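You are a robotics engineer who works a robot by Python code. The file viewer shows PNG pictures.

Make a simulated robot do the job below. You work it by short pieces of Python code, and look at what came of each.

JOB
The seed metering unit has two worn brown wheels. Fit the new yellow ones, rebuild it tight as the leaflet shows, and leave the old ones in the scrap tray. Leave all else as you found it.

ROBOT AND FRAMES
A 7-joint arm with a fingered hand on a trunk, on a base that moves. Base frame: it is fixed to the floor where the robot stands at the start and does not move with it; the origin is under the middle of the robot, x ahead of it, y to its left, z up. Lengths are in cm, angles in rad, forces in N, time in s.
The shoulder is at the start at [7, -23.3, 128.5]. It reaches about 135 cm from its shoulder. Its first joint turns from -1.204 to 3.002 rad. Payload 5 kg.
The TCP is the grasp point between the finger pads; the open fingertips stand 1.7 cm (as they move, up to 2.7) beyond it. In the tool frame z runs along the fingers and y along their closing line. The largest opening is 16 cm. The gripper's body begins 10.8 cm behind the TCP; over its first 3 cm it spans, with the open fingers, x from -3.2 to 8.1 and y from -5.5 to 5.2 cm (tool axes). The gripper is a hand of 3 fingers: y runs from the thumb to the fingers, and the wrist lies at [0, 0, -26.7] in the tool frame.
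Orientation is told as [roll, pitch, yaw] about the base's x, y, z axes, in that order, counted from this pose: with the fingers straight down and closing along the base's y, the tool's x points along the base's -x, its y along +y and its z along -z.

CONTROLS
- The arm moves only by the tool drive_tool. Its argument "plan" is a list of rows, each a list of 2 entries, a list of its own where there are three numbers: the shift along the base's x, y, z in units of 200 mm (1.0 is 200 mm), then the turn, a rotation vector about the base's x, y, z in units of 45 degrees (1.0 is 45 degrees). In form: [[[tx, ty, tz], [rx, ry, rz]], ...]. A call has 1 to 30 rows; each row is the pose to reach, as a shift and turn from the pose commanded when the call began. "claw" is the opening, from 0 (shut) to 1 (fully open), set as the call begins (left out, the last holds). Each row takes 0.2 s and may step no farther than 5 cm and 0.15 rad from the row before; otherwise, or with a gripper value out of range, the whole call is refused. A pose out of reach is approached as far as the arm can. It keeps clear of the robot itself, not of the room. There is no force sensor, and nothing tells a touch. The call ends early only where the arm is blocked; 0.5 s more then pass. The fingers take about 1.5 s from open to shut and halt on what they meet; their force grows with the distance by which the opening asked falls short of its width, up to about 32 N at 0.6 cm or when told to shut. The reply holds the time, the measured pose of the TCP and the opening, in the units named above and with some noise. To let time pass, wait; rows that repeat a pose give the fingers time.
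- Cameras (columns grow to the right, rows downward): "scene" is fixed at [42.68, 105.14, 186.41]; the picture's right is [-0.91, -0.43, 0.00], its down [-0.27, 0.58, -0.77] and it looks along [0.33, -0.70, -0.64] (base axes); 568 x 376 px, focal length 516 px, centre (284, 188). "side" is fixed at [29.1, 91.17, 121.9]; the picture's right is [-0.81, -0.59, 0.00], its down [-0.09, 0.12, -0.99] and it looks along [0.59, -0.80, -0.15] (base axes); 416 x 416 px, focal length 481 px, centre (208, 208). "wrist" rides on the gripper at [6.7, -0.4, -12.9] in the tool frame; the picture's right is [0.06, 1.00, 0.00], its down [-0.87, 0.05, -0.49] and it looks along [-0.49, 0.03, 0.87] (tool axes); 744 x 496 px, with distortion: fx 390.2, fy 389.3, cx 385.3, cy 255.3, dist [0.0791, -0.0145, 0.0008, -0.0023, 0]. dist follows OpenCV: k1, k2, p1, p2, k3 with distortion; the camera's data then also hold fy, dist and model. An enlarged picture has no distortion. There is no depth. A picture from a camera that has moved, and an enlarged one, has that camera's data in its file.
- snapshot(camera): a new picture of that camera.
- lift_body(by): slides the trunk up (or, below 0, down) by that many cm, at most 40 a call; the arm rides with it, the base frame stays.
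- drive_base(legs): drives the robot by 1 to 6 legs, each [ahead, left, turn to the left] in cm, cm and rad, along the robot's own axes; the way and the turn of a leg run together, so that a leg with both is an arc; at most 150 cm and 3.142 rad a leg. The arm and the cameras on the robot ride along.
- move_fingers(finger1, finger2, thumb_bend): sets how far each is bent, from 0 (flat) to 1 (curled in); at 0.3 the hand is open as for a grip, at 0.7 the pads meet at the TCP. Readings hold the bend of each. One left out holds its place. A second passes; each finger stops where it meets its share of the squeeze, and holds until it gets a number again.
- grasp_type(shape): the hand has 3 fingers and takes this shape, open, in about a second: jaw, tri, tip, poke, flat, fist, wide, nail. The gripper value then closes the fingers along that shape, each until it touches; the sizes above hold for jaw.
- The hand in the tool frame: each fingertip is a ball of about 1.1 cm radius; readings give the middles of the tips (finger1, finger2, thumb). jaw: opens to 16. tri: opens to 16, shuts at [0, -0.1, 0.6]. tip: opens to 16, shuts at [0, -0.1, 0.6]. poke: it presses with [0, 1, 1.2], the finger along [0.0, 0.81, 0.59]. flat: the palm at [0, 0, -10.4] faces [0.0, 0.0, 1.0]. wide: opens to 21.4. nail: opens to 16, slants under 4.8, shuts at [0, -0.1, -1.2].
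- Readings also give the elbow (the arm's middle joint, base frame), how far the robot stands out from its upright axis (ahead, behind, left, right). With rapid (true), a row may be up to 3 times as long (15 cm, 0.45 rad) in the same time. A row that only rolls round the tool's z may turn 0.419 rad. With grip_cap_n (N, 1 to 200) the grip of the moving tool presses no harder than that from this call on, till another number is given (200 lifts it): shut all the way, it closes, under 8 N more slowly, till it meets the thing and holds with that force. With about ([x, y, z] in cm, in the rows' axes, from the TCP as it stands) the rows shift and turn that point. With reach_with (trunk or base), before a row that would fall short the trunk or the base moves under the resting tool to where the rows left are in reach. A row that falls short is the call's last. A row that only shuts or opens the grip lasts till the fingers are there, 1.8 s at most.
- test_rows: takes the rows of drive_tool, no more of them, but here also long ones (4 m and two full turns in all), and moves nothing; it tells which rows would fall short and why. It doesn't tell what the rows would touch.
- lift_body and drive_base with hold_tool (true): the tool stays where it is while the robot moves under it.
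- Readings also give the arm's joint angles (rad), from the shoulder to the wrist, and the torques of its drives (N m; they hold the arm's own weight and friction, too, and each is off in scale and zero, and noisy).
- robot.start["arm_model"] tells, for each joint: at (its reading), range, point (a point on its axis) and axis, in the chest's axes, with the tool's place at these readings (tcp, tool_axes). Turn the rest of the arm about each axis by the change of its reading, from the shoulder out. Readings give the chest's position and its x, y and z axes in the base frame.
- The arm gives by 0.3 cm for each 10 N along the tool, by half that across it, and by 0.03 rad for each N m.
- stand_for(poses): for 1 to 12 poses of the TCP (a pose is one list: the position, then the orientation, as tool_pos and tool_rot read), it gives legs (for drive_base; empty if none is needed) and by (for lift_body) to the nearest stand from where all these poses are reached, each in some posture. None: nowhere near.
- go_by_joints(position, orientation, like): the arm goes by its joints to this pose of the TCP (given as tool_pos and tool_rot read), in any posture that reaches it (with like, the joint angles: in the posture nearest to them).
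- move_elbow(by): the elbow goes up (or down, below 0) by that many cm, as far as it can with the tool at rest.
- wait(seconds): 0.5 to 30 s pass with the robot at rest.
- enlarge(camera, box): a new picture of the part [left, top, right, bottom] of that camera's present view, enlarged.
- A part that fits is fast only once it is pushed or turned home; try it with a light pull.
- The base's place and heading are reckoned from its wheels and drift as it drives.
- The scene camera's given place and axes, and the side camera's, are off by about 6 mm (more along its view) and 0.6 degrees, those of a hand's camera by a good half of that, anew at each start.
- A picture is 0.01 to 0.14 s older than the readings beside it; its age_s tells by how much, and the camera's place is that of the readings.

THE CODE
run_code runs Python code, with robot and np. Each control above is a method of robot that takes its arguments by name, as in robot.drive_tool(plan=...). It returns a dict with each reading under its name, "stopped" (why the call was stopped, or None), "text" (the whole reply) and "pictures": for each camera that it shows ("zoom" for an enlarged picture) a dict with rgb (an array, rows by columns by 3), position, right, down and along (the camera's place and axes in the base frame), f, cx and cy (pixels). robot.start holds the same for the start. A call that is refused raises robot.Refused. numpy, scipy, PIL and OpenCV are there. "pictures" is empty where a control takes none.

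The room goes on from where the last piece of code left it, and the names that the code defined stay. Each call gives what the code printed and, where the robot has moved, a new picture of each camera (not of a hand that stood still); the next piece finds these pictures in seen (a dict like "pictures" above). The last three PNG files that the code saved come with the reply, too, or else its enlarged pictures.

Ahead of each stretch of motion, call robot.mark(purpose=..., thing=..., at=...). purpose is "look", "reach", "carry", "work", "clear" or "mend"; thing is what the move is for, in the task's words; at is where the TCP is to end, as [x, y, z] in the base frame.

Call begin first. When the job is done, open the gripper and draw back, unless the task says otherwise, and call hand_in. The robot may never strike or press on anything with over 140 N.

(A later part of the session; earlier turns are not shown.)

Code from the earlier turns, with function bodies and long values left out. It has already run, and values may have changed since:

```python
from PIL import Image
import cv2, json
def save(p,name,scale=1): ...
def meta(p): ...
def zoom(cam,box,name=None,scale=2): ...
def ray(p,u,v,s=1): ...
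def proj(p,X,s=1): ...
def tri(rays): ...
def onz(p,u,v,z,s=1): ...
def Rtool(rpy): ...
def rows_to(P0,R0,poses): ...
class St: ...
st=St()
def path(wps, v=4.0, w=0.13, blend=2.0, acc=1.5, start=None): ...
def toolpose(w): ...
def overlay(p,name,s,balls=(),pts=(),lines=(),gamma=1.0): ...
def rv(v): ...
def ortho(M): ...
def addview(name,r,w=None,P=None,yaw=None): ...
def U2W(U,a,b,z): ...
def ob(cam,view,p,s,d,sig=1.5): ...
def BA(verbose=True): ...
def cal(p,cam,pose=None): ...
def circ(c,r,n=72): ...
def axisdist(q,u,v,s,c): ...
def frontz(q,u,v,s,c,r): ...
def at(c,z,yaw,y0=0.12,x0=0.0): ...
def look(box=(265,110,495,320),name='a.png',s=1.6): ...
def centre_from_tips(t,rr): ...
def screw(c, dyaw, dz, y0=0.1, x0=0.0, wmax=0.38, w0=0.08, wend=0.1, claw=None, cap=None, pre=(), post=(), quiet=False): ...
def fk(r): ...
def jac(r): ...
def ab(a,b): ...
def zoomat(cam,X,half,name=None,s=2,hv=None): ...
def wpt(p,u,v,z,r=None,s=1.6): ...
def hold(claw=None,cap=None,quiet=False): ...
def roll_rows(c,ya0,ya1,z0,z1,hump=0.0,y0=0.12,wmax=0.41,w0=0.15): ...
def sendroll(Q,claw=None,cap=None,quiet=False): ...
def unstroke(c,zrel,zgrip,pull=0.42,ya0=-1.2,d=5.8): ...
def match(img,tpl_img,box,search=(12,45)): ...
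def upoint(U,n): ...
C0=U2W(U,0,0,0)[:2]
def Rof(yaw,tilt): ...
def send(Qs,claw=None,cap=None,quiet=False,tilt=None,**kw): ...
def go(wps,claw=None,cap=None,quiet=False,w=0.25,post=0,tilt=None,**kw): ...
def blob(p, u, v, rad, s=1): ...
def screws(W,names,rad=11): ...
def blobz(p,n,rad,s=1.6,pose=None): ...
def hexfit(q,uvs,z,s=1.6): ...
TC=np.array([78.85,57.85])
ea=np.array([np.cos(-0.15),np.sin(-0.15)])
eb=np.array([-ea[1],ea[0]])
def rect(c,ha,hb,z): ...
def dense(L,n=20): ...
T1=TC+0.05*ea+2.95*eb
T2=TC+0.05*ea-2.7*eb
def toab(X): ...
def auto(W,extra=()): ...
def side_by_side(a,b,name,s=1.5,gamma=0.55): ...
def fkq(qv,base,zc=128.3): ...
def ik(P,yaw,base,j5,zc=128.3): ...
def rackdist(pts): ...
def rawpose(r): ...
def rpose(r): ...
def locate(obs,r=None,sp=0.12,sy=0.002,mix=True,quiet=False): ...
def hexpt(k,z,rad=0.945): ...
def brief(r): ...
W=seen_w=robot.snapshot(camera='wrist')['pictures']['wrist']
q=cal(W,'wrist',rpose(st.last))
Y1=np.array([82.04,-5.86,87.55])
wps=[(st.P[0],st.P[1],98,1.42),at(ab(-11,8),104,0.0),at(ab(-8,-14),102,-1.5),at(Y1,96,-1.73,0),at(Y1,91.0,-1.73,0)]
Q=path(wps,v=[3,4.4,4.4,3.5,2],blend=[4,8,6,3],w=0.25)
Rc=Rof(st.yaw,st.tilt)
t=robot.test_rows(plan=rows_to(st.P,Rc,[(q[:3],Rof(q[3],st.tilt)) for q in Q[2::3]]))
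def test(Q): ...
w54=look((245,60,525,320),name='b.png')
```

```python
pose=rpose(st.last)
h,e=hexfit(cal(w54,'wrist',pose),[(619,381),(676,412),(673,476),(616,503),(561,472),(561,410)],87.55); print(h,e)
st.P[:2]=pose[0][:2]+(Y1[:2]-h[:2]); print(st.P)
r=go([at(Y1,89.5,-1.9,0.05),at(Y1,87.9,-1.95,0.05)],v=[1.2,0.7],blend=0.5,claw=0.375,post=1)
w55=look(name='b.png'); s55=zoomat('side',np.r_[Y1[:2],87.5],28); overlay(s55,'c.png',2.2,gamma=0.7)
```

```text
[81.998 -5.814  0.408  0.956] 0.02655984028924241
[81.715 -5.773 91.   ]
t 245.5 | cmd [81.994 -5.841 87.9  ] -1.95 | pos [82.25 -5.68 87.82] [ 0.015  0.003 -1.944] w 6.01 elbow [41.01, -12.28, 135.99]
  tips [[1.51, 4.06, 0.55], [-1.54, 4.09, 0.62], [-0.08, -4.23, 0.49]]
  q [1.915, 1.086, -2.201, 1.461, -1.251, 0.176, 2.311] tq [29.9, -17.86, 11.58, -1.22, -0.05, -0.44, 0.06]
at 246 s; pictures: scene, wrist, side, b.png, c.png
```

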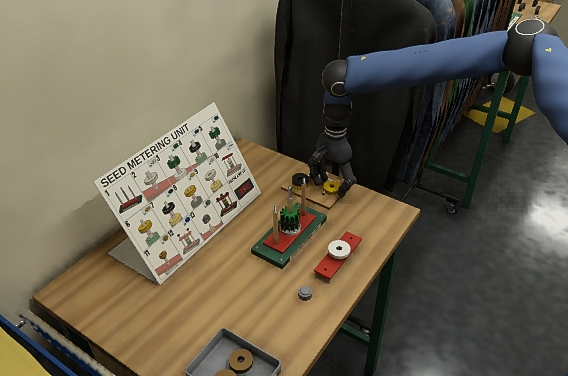

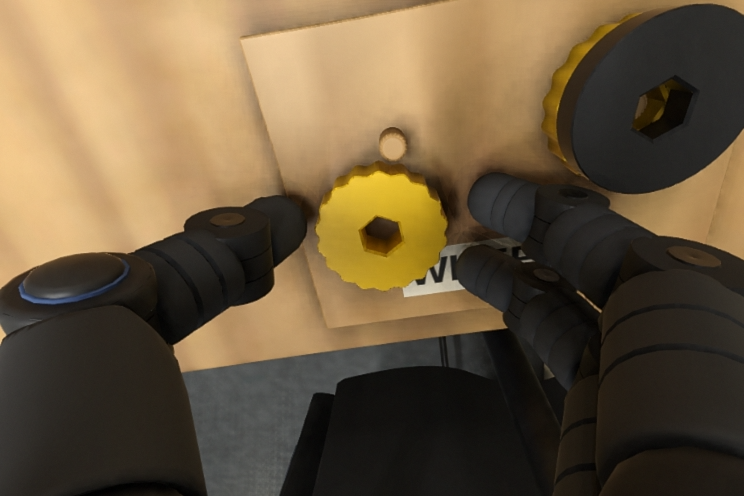

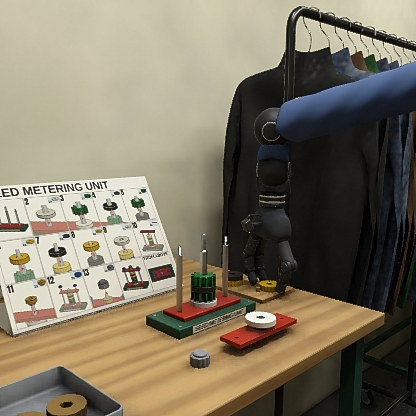

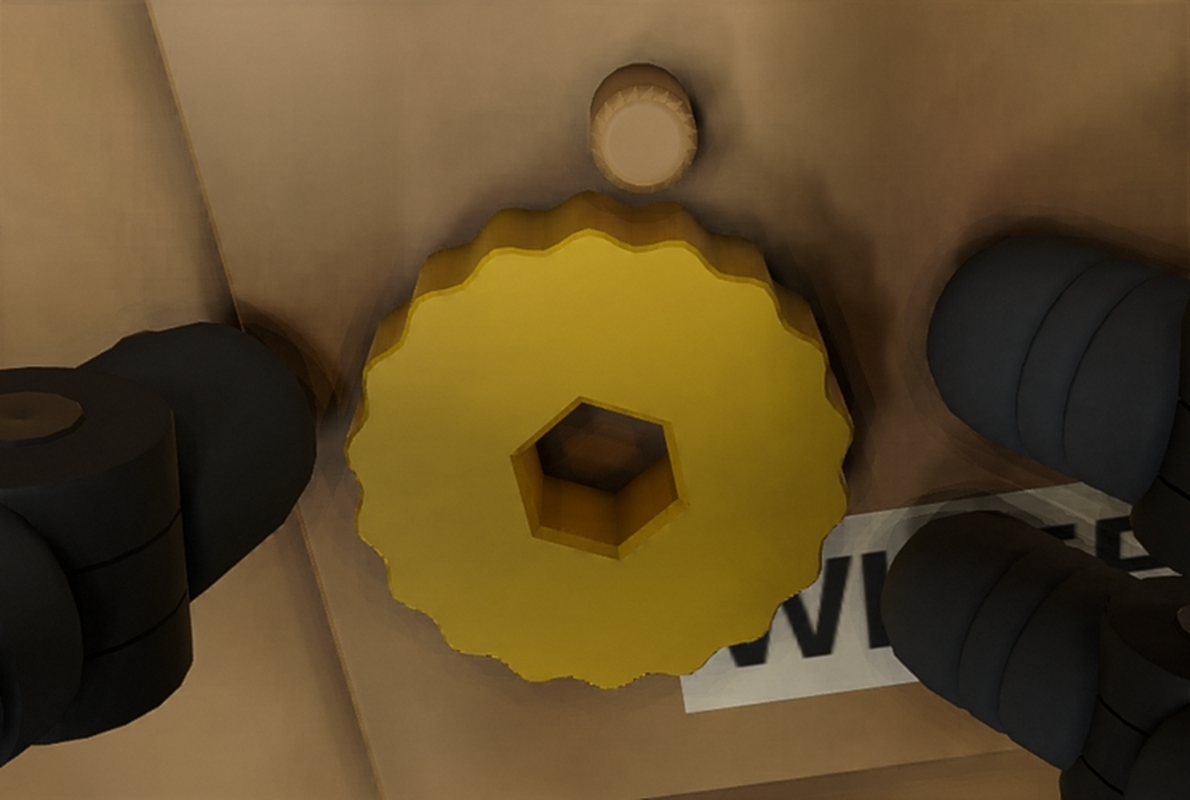

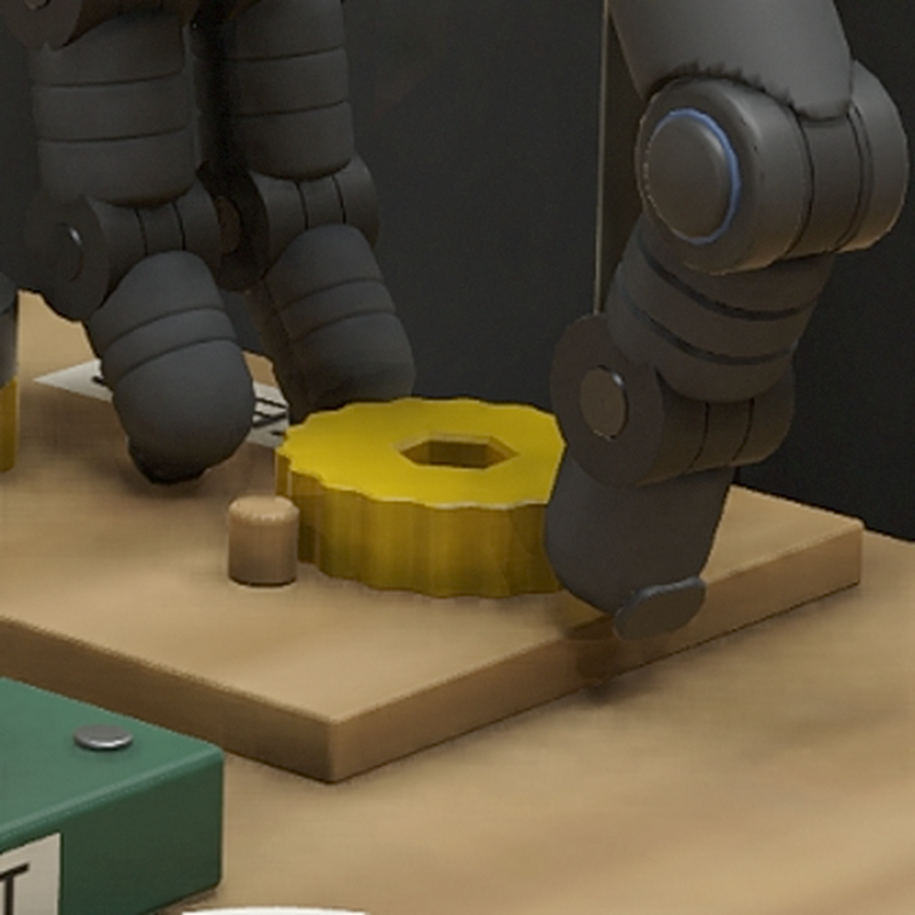

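```python
pose=rpose(st.last)
HX=[(582,396),(673,423),(690,507),(620,561),(526,537),(511,454)]
cpx=np.mean(HX,0); qw=cal(w55,'wrist',pose)
for zz in (87.4,87.55,87.7): print(zz,hexfit(qw,HX,zz), np.linalg.norm(onz(qw,346,455,zz,1.6)-onz(qw,853,432,zz,1.6))/2)
qs=cal(s55,'side'); print(tri([ray(qw,600,480,1.6),ray(qs,457,452,2.2)]))
P,R=pose; overlay(qs,'c.png',2.2,balls=[(P+R@np.array(t),1.1) for t in st.last['fingertips']],lines=[circ(Y1,2.6),circ(Y1-[0,0,1.4],2.6)],gamma=0.7)
```

```text
87.4 (array([82.012, -5.774,  0.408,  0.961]), np.float64(0.04394748408269322)) 2.529928255920171
87.55 (array([82.034, -5.703,  0.408,  0.951]), np.float64(0.04346075069389599)) 2.501908703107848
87.7 (array([82.055, -5.631,  0.408,  0.94 ]), np.float64(0.042974022098647424)) 2.4738891502955327
(array([81.981, -5.741, 87.539]), [0.06, 0.06])
at 246 s; pictures: c.png
```

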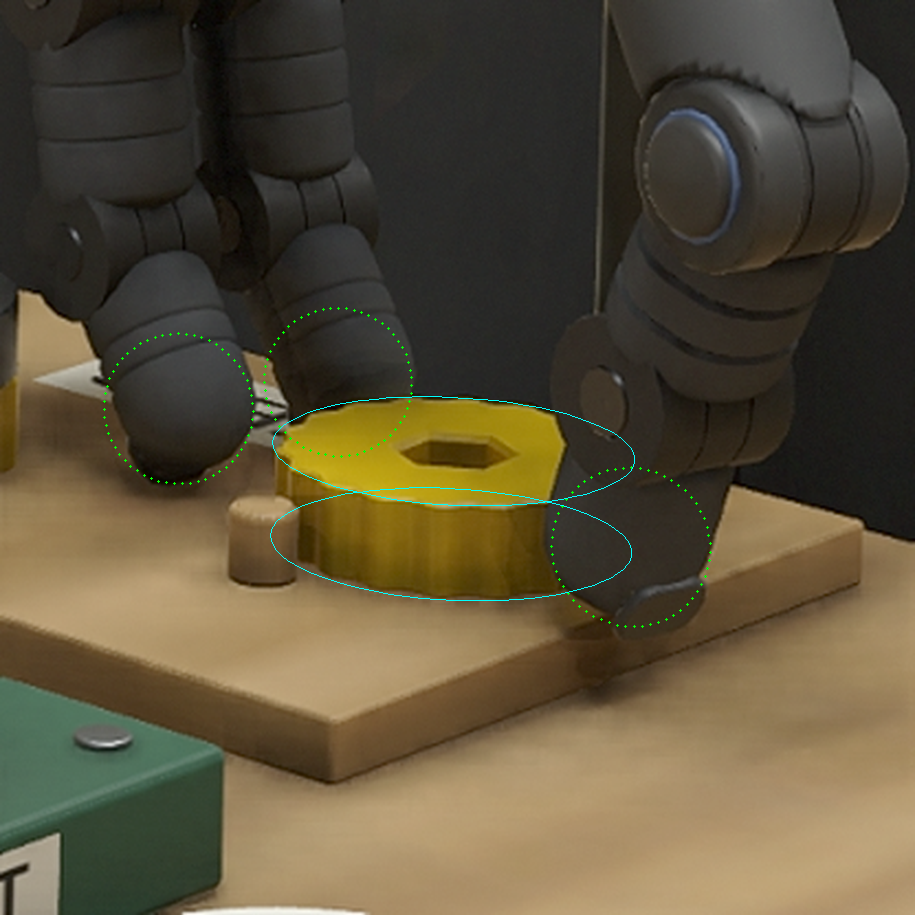

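```python
X=np.array([onz(qw,u,v,87.55,1.6)[:2] for u,v in HX]); c=X.mean(0); print(np.linalg.norm(X-c,axis=1),np.degrees(np.arctan2(*(X-c).T[::-1])))
def ortho_view(q,c,z,half=1.5,n=600,name=None,gamma=0.7,yaw=0.0):
    g=np.linspace(-half,half,n); xx,yy=np.meshgrid(g,-g); cs,sn=np.cos(yaw),np.sin(yaw)
    uv=proj(q,np.c_[c[0]+cs*xx.ravel()-sn*yy.ravel(),c[1]+sn*xx.ravel()+cs*yy.ravel(),np.full(n*n,z)])-0.5
    im=cv2.remap(q['rgb'],uv[:,0].reshape(n,n).astype(np.float32),uv[:,1].reshape(n,n).astype(np.float32),cv2.INTER_CUBIC)
    im=(255*(im/255.)**gamma).astype(np.uint8)
    if name: Image.fromarray(im).save(name)
    return im
wz=zoom('wrist',[340,200,425,275]); ortho_view(cal(wz,'wrist',pose),c,87.55,1.3,780,'a.png'); save(wz,'b.png',1.6)
```

```text
[0.937 0.951 0.953 0.942 0.988 0.933] [  83.028   23.613  -36.113  -95.536 -158.027  143.232]
at 246 s; pictures: a.png, b.png
```

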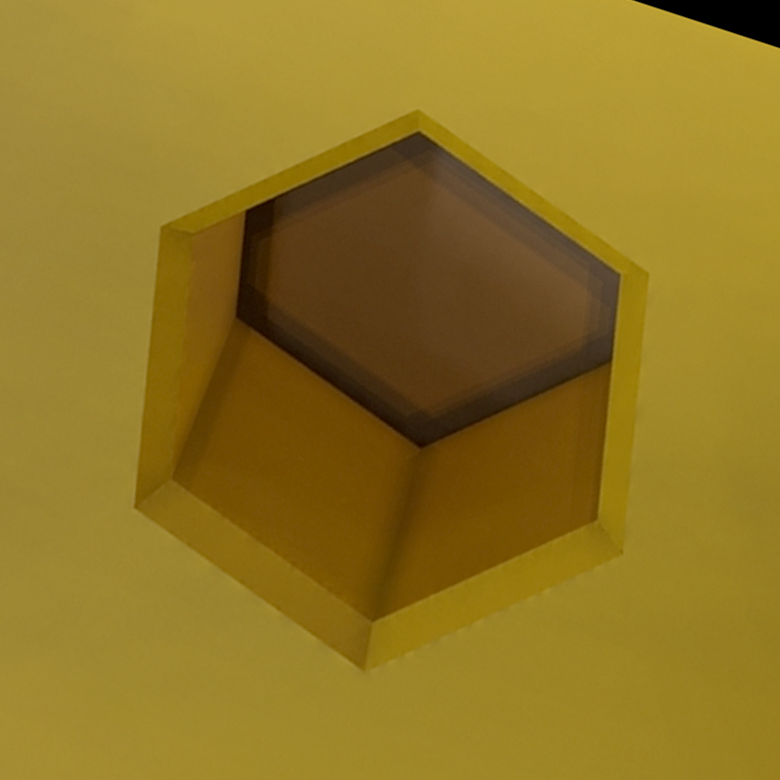

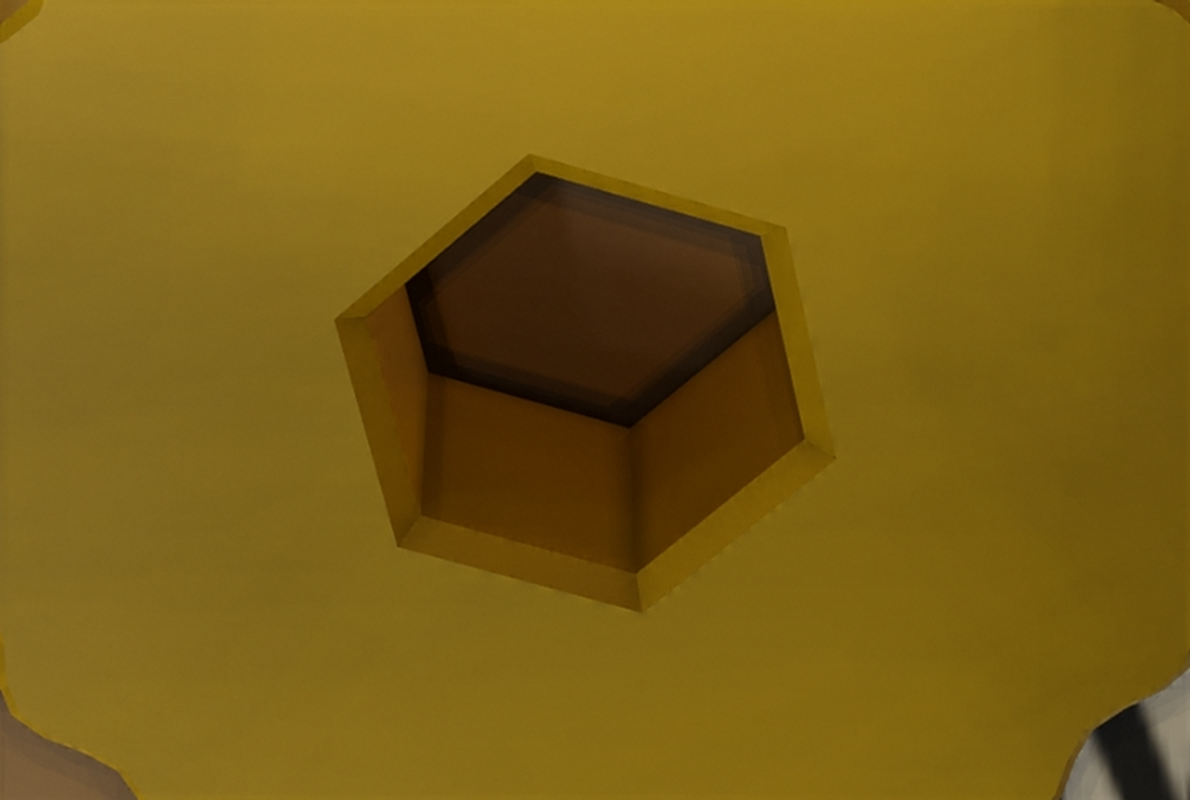

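```python
h,e=hexfit(cal(wz,'wrist',pose),[(529,153),(783,226),(836,459),(642,613),(397,547),(334,319)],87.55); print(h,e)
t=pose[1].T@(np.r_[h[:2],87.3]-pose[0]); print(t)
d=pose[1]@np.array([t[0],t[1]-0.05,0])
r=send([np.r_[st.P[:2]+d[:2],st.P[2],st.yaw]],quiet=True)
r=hold(claw=0.0,cap=12); print(centre_from_tips(r['fingertips'],3.6))
w56=look(name='a.png')
robot.mark(purpose='carry',thing='first yellow wheel',at=[float(C0[0]),float(C0[1]),95.9])
r=go([(st.P[0],st.P[1],90.2,st.yaw)],v=0.8)
w57=look(name='b.png'); s57=zoomat('side',np.r_[Y1[:2],88.5],28); overlay(s57,'c.png',2.2,gamma=0.7)
```

```text
[82.036 -5.702  0.43   0.944] 0.004923166696741532
[-0.101 -0.202  0.517]
t 247.4 | cmd [81.723 -5.844 87.9  ] -1.95 | pos [81.95 -5.76 87.81] [ 0.016  0.003 -1.944] w 4.46 elbow [41.02, -12.48, 136.34]
  tips [[1.46, 3.29, 0.53], [-1.47, 3.32, 0.57], [-0.11, -3.36, 0.5]]
  q [1.915, 1.091, -2.201, 1.466, -1.251, 0.173, 2.311] tq [28.73, -17.69, 11.84, -2.19, 0.06, -0.9, 0.2]
[-0.037  0.133  3.494]
t 248.6 | cmd [81.723 -5.844 90.2  ] -1.95 | pos [81.9  -5.78 90.17] [ 0.016  0.003 -1.947] w 4.37 elbow [40.74, -12.71, 136.8]
  tips [[1.56, 3.21, 0.64], [-1.47, 3.32, 0.57], [-0.02, -3.3, 0.38]]
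  q [1.943, 1.098, -2.185, 1.473, -1.293, 0.178, 2.307] tq [28.26, -20.68, 12.37, -1.82, -0.11, -0.39, 0.06]
at 249 s; pictures: scene, wrist, side, a.png, b.png, c.png
```

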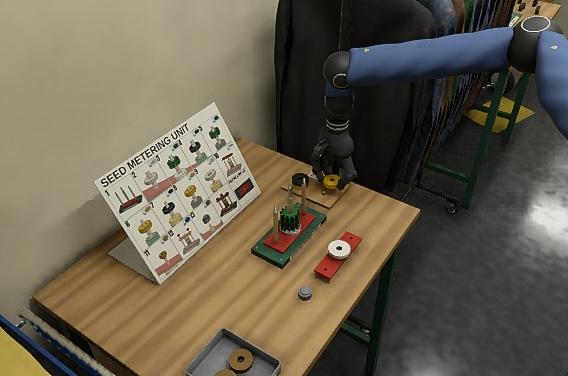

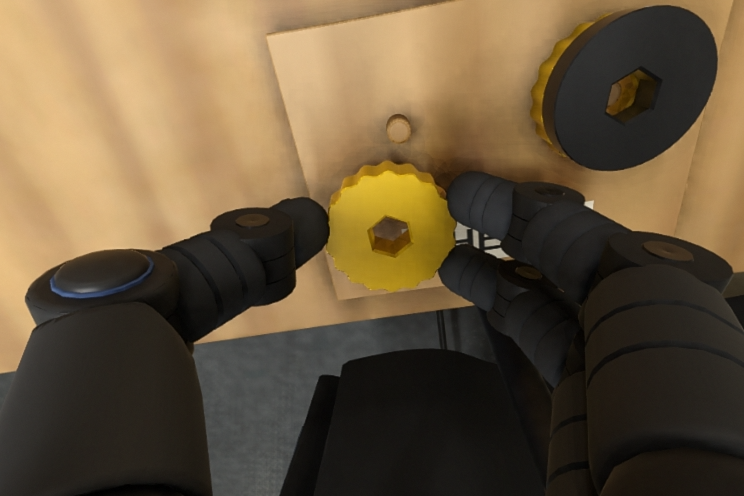

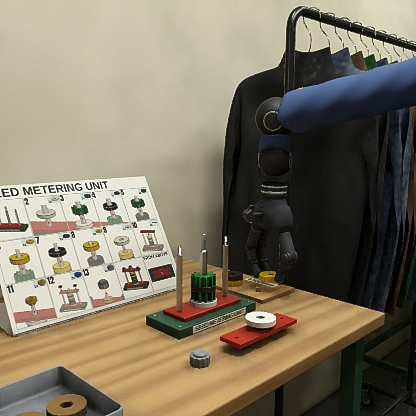

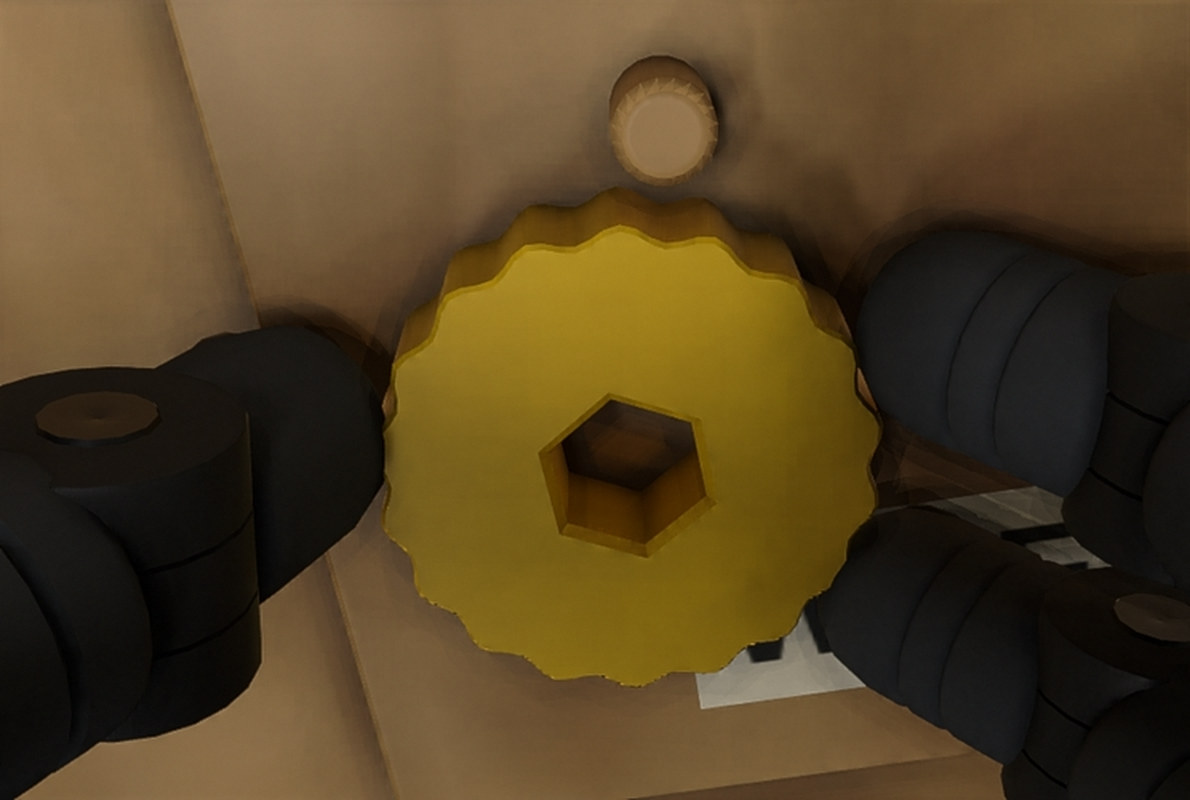

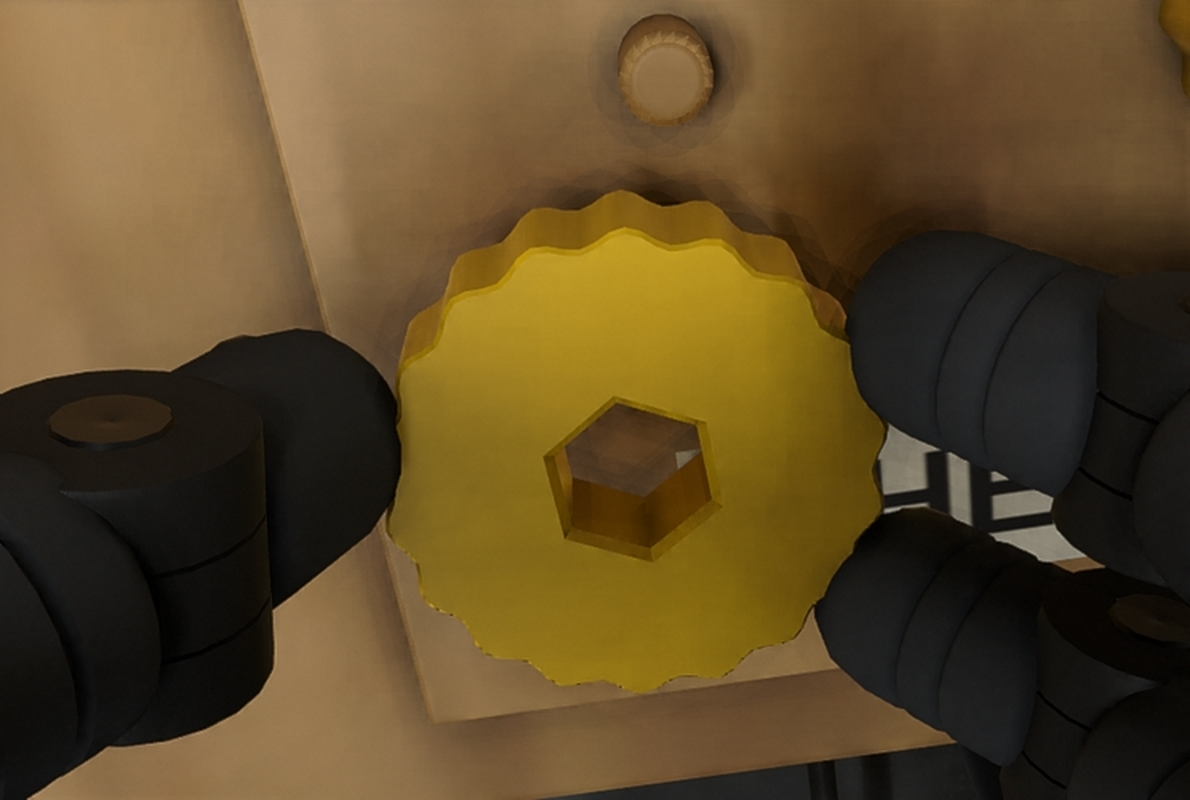

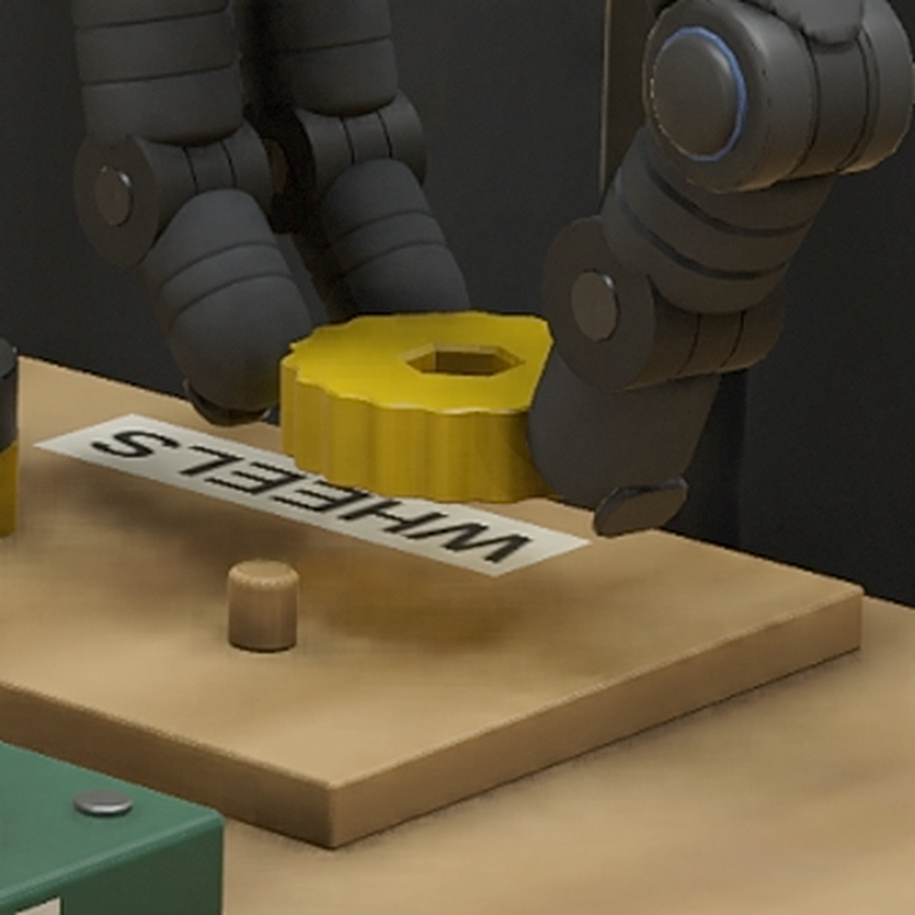

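```python
def inhand(p,corners,s=1.6,r=None,Rh=0.945):
    P,R=rpose(r or st.last); q=cal(p,'wrist',(P,R))
    z0,z1=P[2]-0.6,P[2]
    h0,_=hexfit(q,corners,z0,s); h1,_=hexfit(q,corners,z1,s); z=z0+(z1-z0)*(Rh-h0[3])/(h1[3]-h0[3])
    h,e=hexfit(q,corners,z,s); t=R.T@(np.r_[h[:2],z]-P); yaw=np.arctan2(-R[1,0],-R[0,0])
    print('top centre in tool',t,'hex-yaw',(h[2]-yaw)%(np.pi/3),'err',round(e,3)); return t,(h[2]-yaw)%(np.pi/3)
t,rel=inhand(w57,[(615,396),(706,421),(722,505),(654,562),(564,540),(543,456)])
def yawfor(rel,near): 
    y=-0.155-rel; return y+np.round((near-y)/(np.pi/3))*np.pi/3
YI=yawfor(rel,-1.5); print(YI)
Xc=rpose(st.last)[0]; st.P[:2]=Xc[:2]
r=go([(st.P[0],st.P[1],101,-1.85),at(ab(0,-10),107.5,-1.6),at(C0,107,YI,t[1],t[0]),at(C0,105.1,YI,t[1],t[0])],v=[3,4,3,1.2],blend=[4,4,1])
w58=look(name='a.png'); s58=zoomat('side',np.r_[C0,103],30,'b.png',2.2); c58=zoomat('scene',np.r_[C0,103],33,'c.png',2,hv=22)
```

```text
top centre in tool [-0.044  0.132  0.186] hex-yaw 0.2844977674705973 err 0.015
-1.486695318667195
t 251.7 | cmd [ 85.305  15.992 105.1  ] -1.487 | pos [ 85.33  15.96 104.97] [ 0.019  0.006 -1.489] w 4.39 elbow [47.46, -4.08, 148.33]
  tips [[1.56, 3.21, 0.64], [-1.47, 3.32, 0.57], [-0.02, -3.3, 0.38]]
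  q [2.159, 0.846, -2.225, 1.653, -1.333, 0.346, 2.224] tq [32.86, -20.23, 12.32, -3.6, -0.02, -0.55, 0.15]
at 252 s; pictures: scene, wrist, side, a.png, b.png, c.png
```

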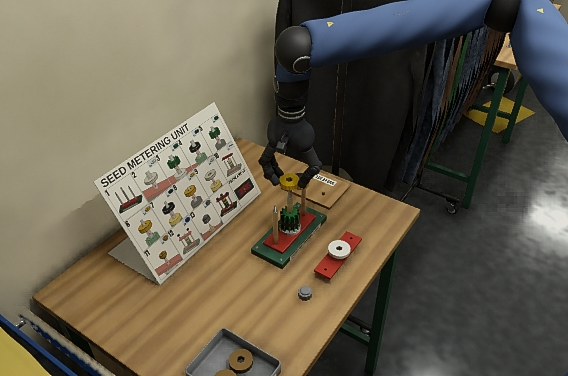

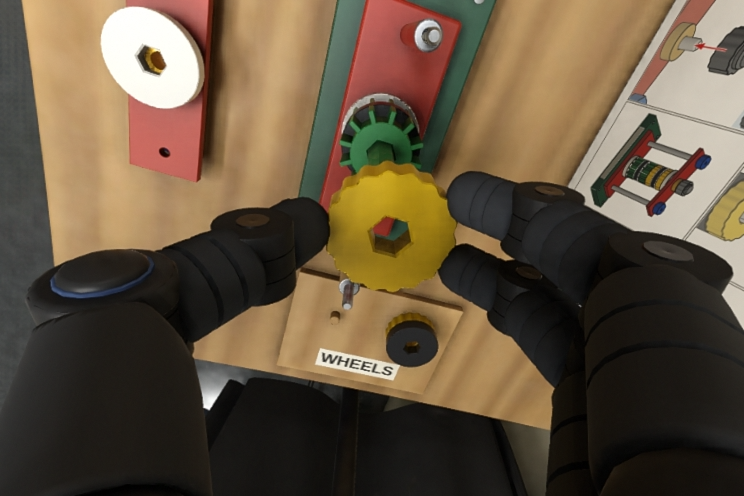

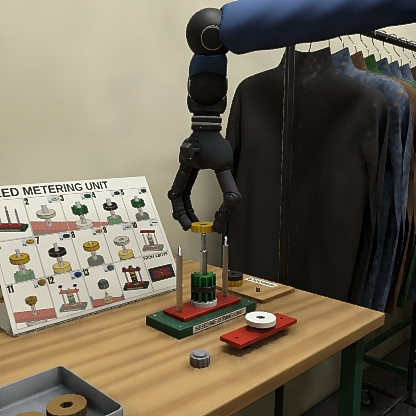

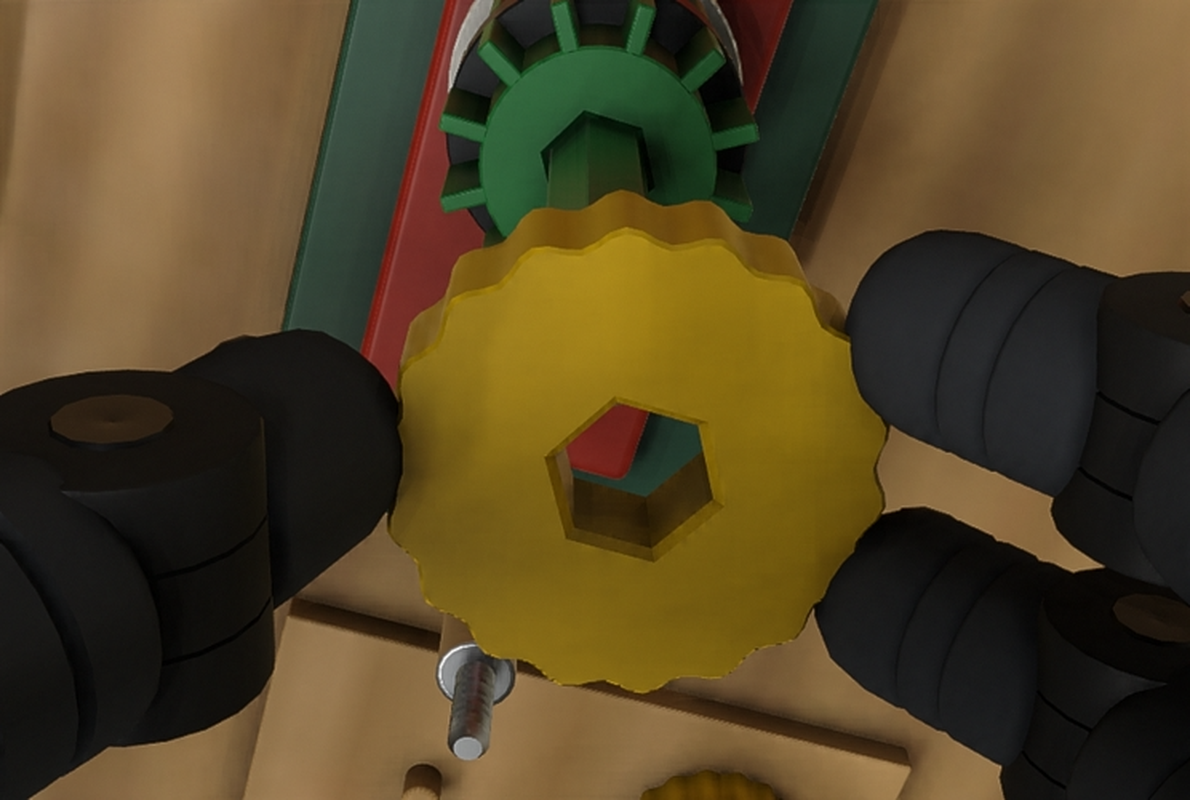

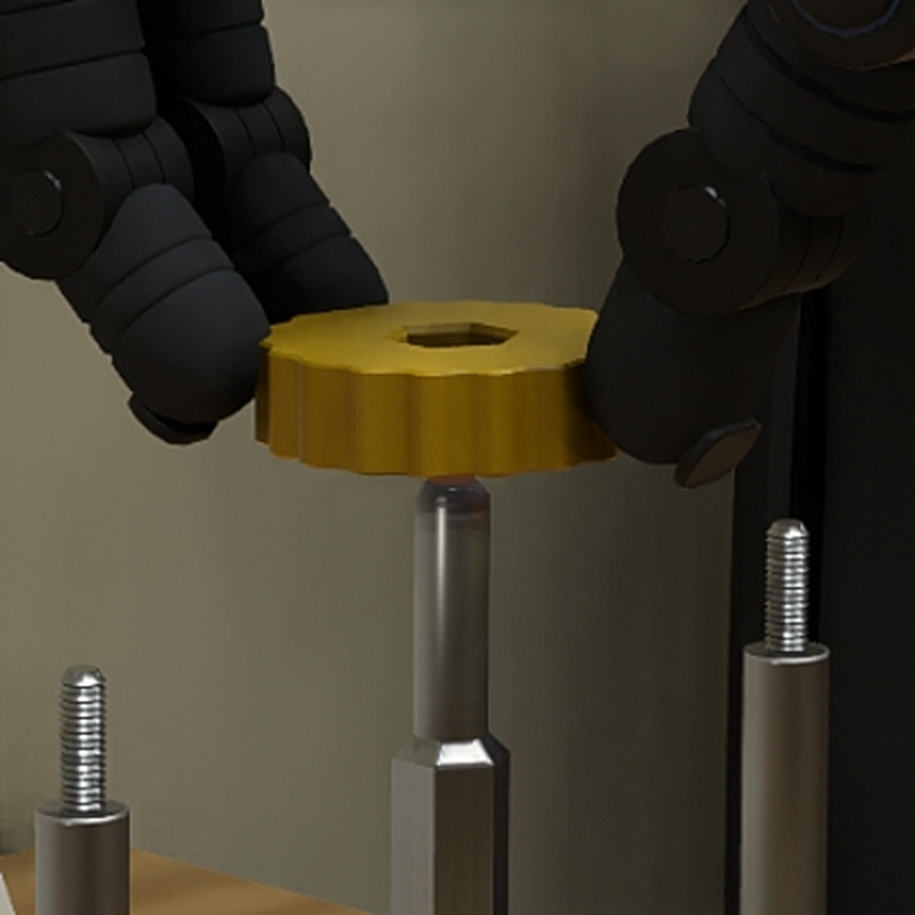

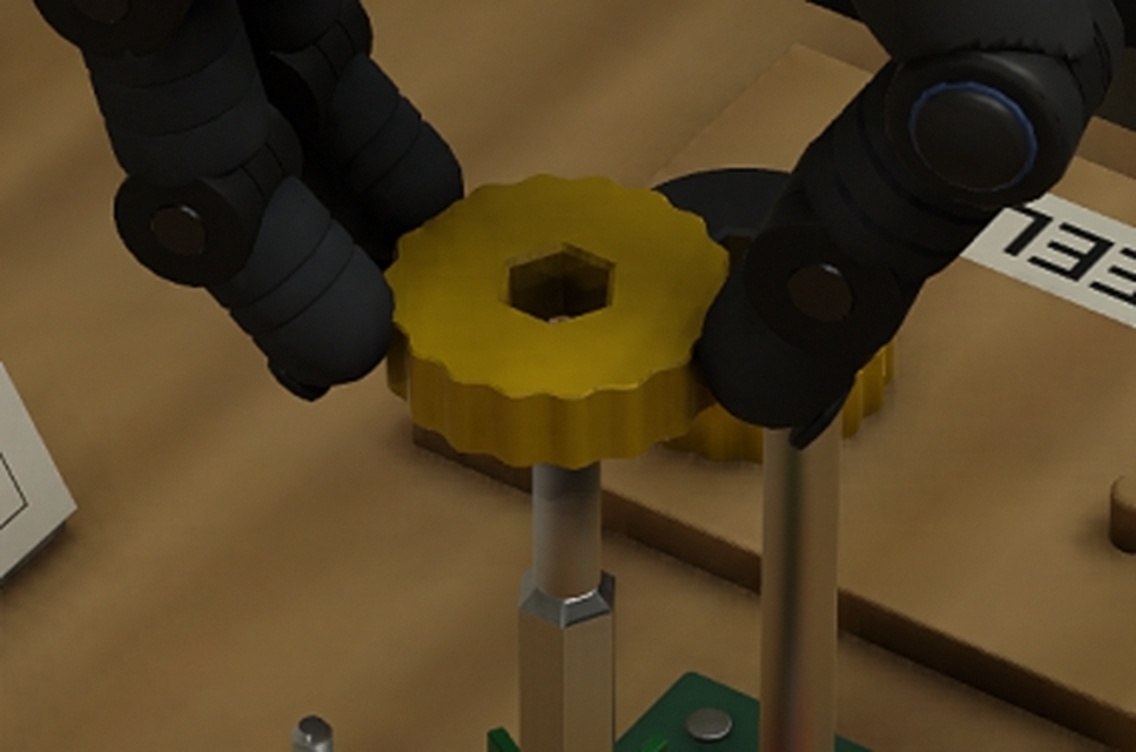

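```python
W=seen['wrist']
print(tri([ray(cal(s58,'side'),458,335,2.2),ray(cal(c58,'scene'),559,285,2)]),C0)
P,R=locate([(w58,1.6,'stud-',467,748,1.5),(W,1,'stud+',430.5,36,0.7),(w58,1.6,hexpt(2,94.25),542,152,3),(w58,1.6,hexpt(1,94.25),642,125,3),(w58,1.6,hexpt(0,94.25),654,188,3)][:2]+[(w58,1.6,np.r_[C0,94.25],598,170,3)],sy=0.004)
t,rel=inhand(w58,[(616,397),(707,421),(723,505),(654,562),(565,540),(544,456)])
print('wheel top',P+R@t,'yaw',np.arctan2(-R[1,0],-R[0,0]))
print('green hex',hexfit(cal(w58,'wrist',(P,R)),[(542,152),(587,110),(642,125),(654,188)],94.25))
```

```text
(array([ 85.664,  15.626, 104.548]), [0.05, 0.05]) [85.44  15.958]
located [ 85.624  15.713 104.973] drot [-0.     0.    -0.006] sd [0.018 0.022 0.042 0.002] res [-0.1 -0.4  1.2  0.7 -1.2  0.3]
top centre in tool [-0.064  0.142  0.224] hex-yaw 0.28243789663585983 err 0.018
wheel top [ 85.774  15.661 104.752] yaw -1.4953245165124276
green hex (array([85.503, 16.002, -0.166,  0.947]), np.float64(0.04453941294444519))
at 252 s; pictures: none, as the robot has not moved
```

```python
st.P[2]=104.95
d=C0-np.array([85.71,15.64]); x,y=st.P[:2]+d; YI=st.yaw+0.008
r=go([(x,y,104.7,YI),(x,y,101.2,YI)],v=[0.5,1.2],blend=0.15)
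w59=look(name='a.png'); s59=zoomat('side',np.r_[C0,100],30,'b.png',2.2); c59=zoomat('scene',np.r_[C0,100.5],33,'c.png',2,hv=22)
```

```text
t 253.0 | cmd [ 85.034  16.31  101.2  ] -1.479 | pos [ 85.16  16.18 101.33] [ 0.017  0.005 -1.482] w 4.39 elbow [47.54, -3.97, 147.13]
  tips [[1.56, 3.21, 0.64], [-1.47, 3.32, 0.57], [-0.02, -3.3, 0.38]]
  q [2.119, 0.852, -2.236, 1.667, -1.286, 0.314, 2.236] tq [33.21, -19.87, 12.81, -2.38, -0.01, -0.52, 0.22]
at 253 s; pictures: scene, wrist, side, a.png, b.png, c.png
```

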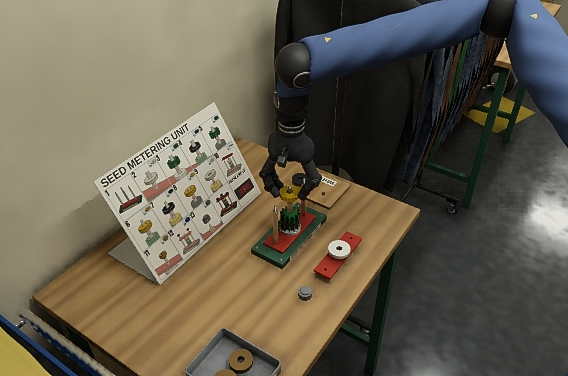

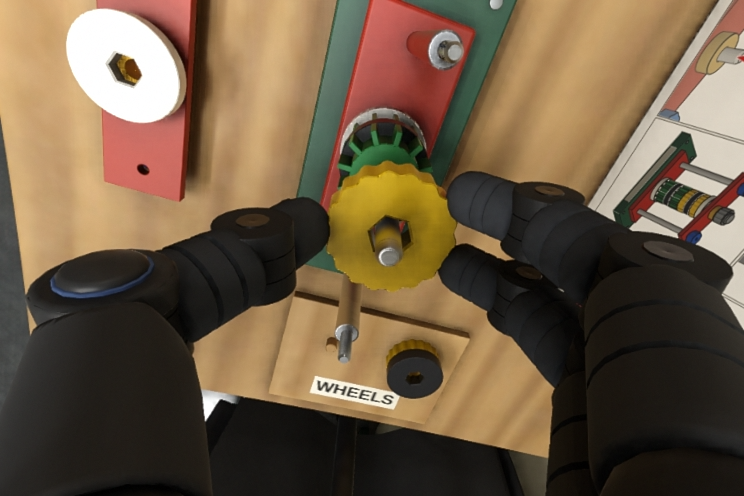

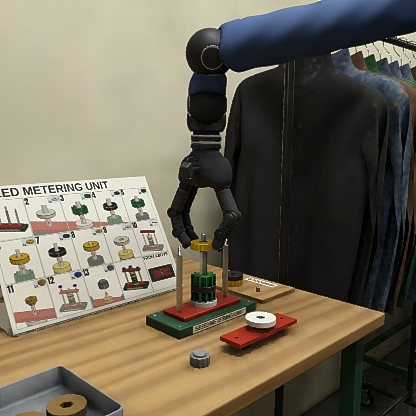

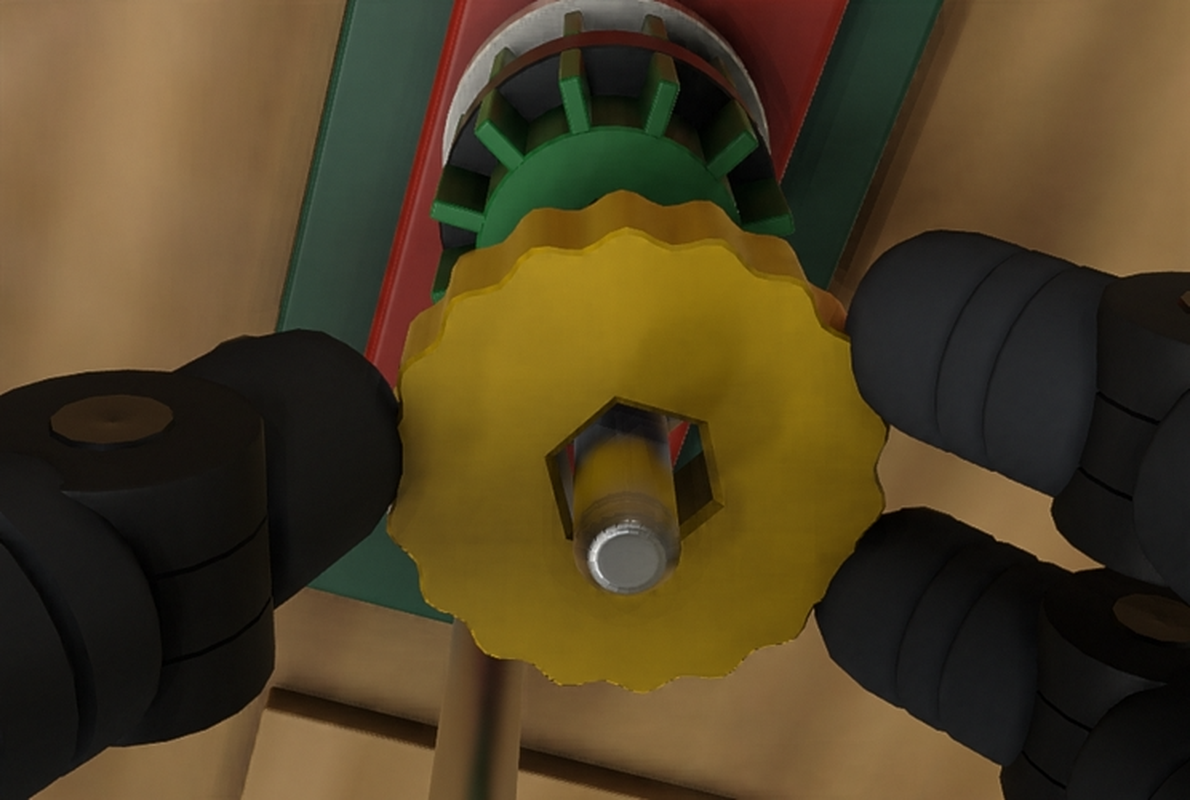

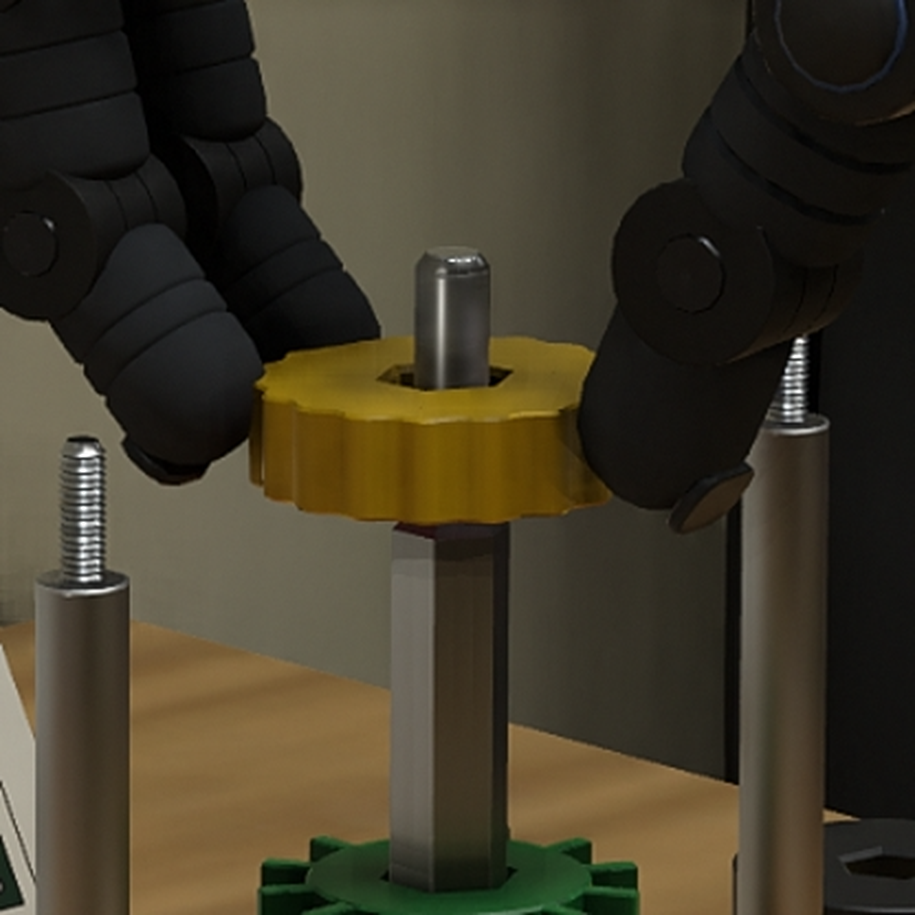

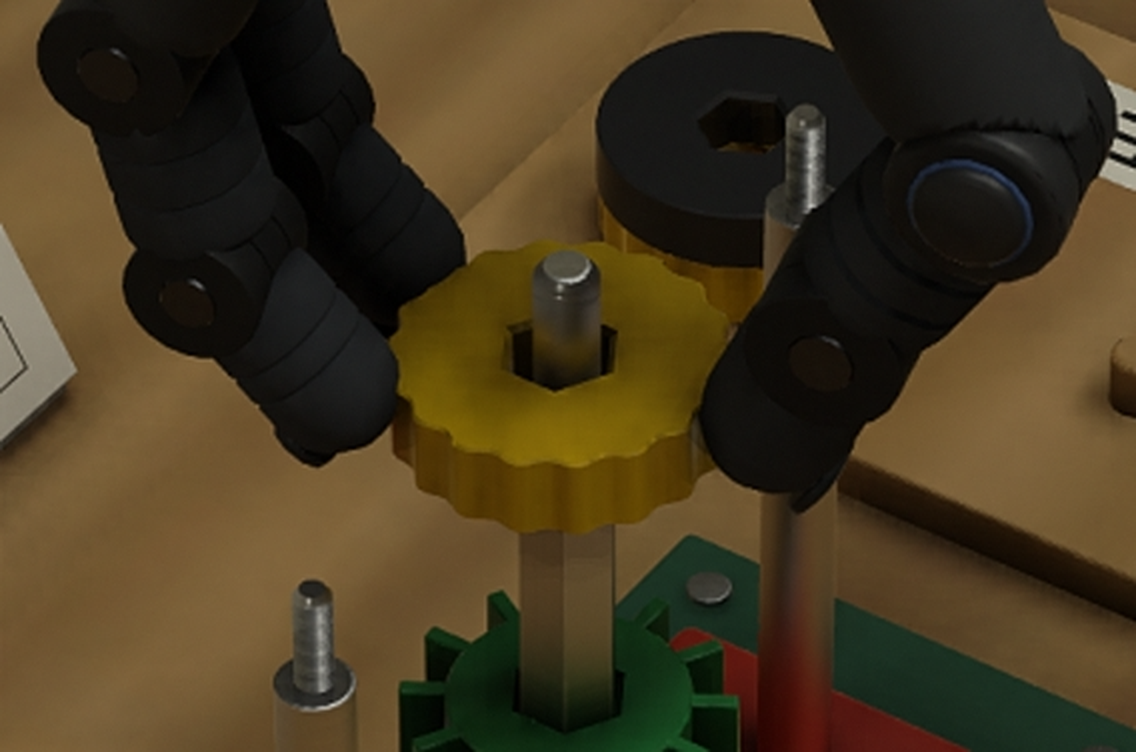

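```python
W=seen['wrist']
Xf,e=tri([ray(cal(s59,'side'),446,376,2.2),ray(cal(c59,'scene'),560,349,2)]); print(Xf,e,C0)
P,R=locate([(w59,1.6,'shaft',626,559,1.5),(W,1,'stud+',455,53,0.7),(W,1,'stud-',344,358,0.7)],sp=0.4,sy=0.006)
print('wheel top',P+R@t,'hex',(np.arctan2(-R[1,0],-R[0,0])+rel)+np.pi/3)
Xm=(Xf+(P+R@t))/2; d=C0-Xm[:2]; print(d)
ZTOP=Xm[2]; zc=st.P[2]
x,y=st.P[:2]+d
r=go([(x,y,zc-0.25,st.yaw),(x,y,zc-1.9,st.yaw)],v=[0.3,0.45],blend=0.1)
w60=look(name='a.png'); s60=zoomat('side',np.r_[C0,98],30,'b.png',2.2)
```

```text
[ 85.555  15.939 101.009] [0.01, 0.01] [85.44  15.958]
located [ 85.398  16.06  101.416] drot [-0.001  0.     0.004] sd [0.012 0.017 0.035 0.003] res [ 0.8 -0.5 -0.7  0.  -0.8  1.4]
wheel top [ 85.549  16.01  101.194] hex -0.1486917265072405
[-0.112 -0.016]
t 254.3 | cmd [84.922 16.294 99.3  ] -1.479 | pos [85.01 16.25 99.49] [ 0.019  0.005 -1.482] w 4.42 elbow [48.22, -4.55, 146.17]
  tips [[1.56, 3.21, 0.64], [-1.47, 3.32, 0.57], [-0.02, -3.3, 0.38]]
  q [2.093, 0.857, -2.232, 1.676, -1.269, 0.291, 2.244] tq [32.51, -19.52, 12.14, -1.84, -0.09, 0.59, 0.11]
at 254 s; pictures: scene, wrist, side, a.png, b.png
```

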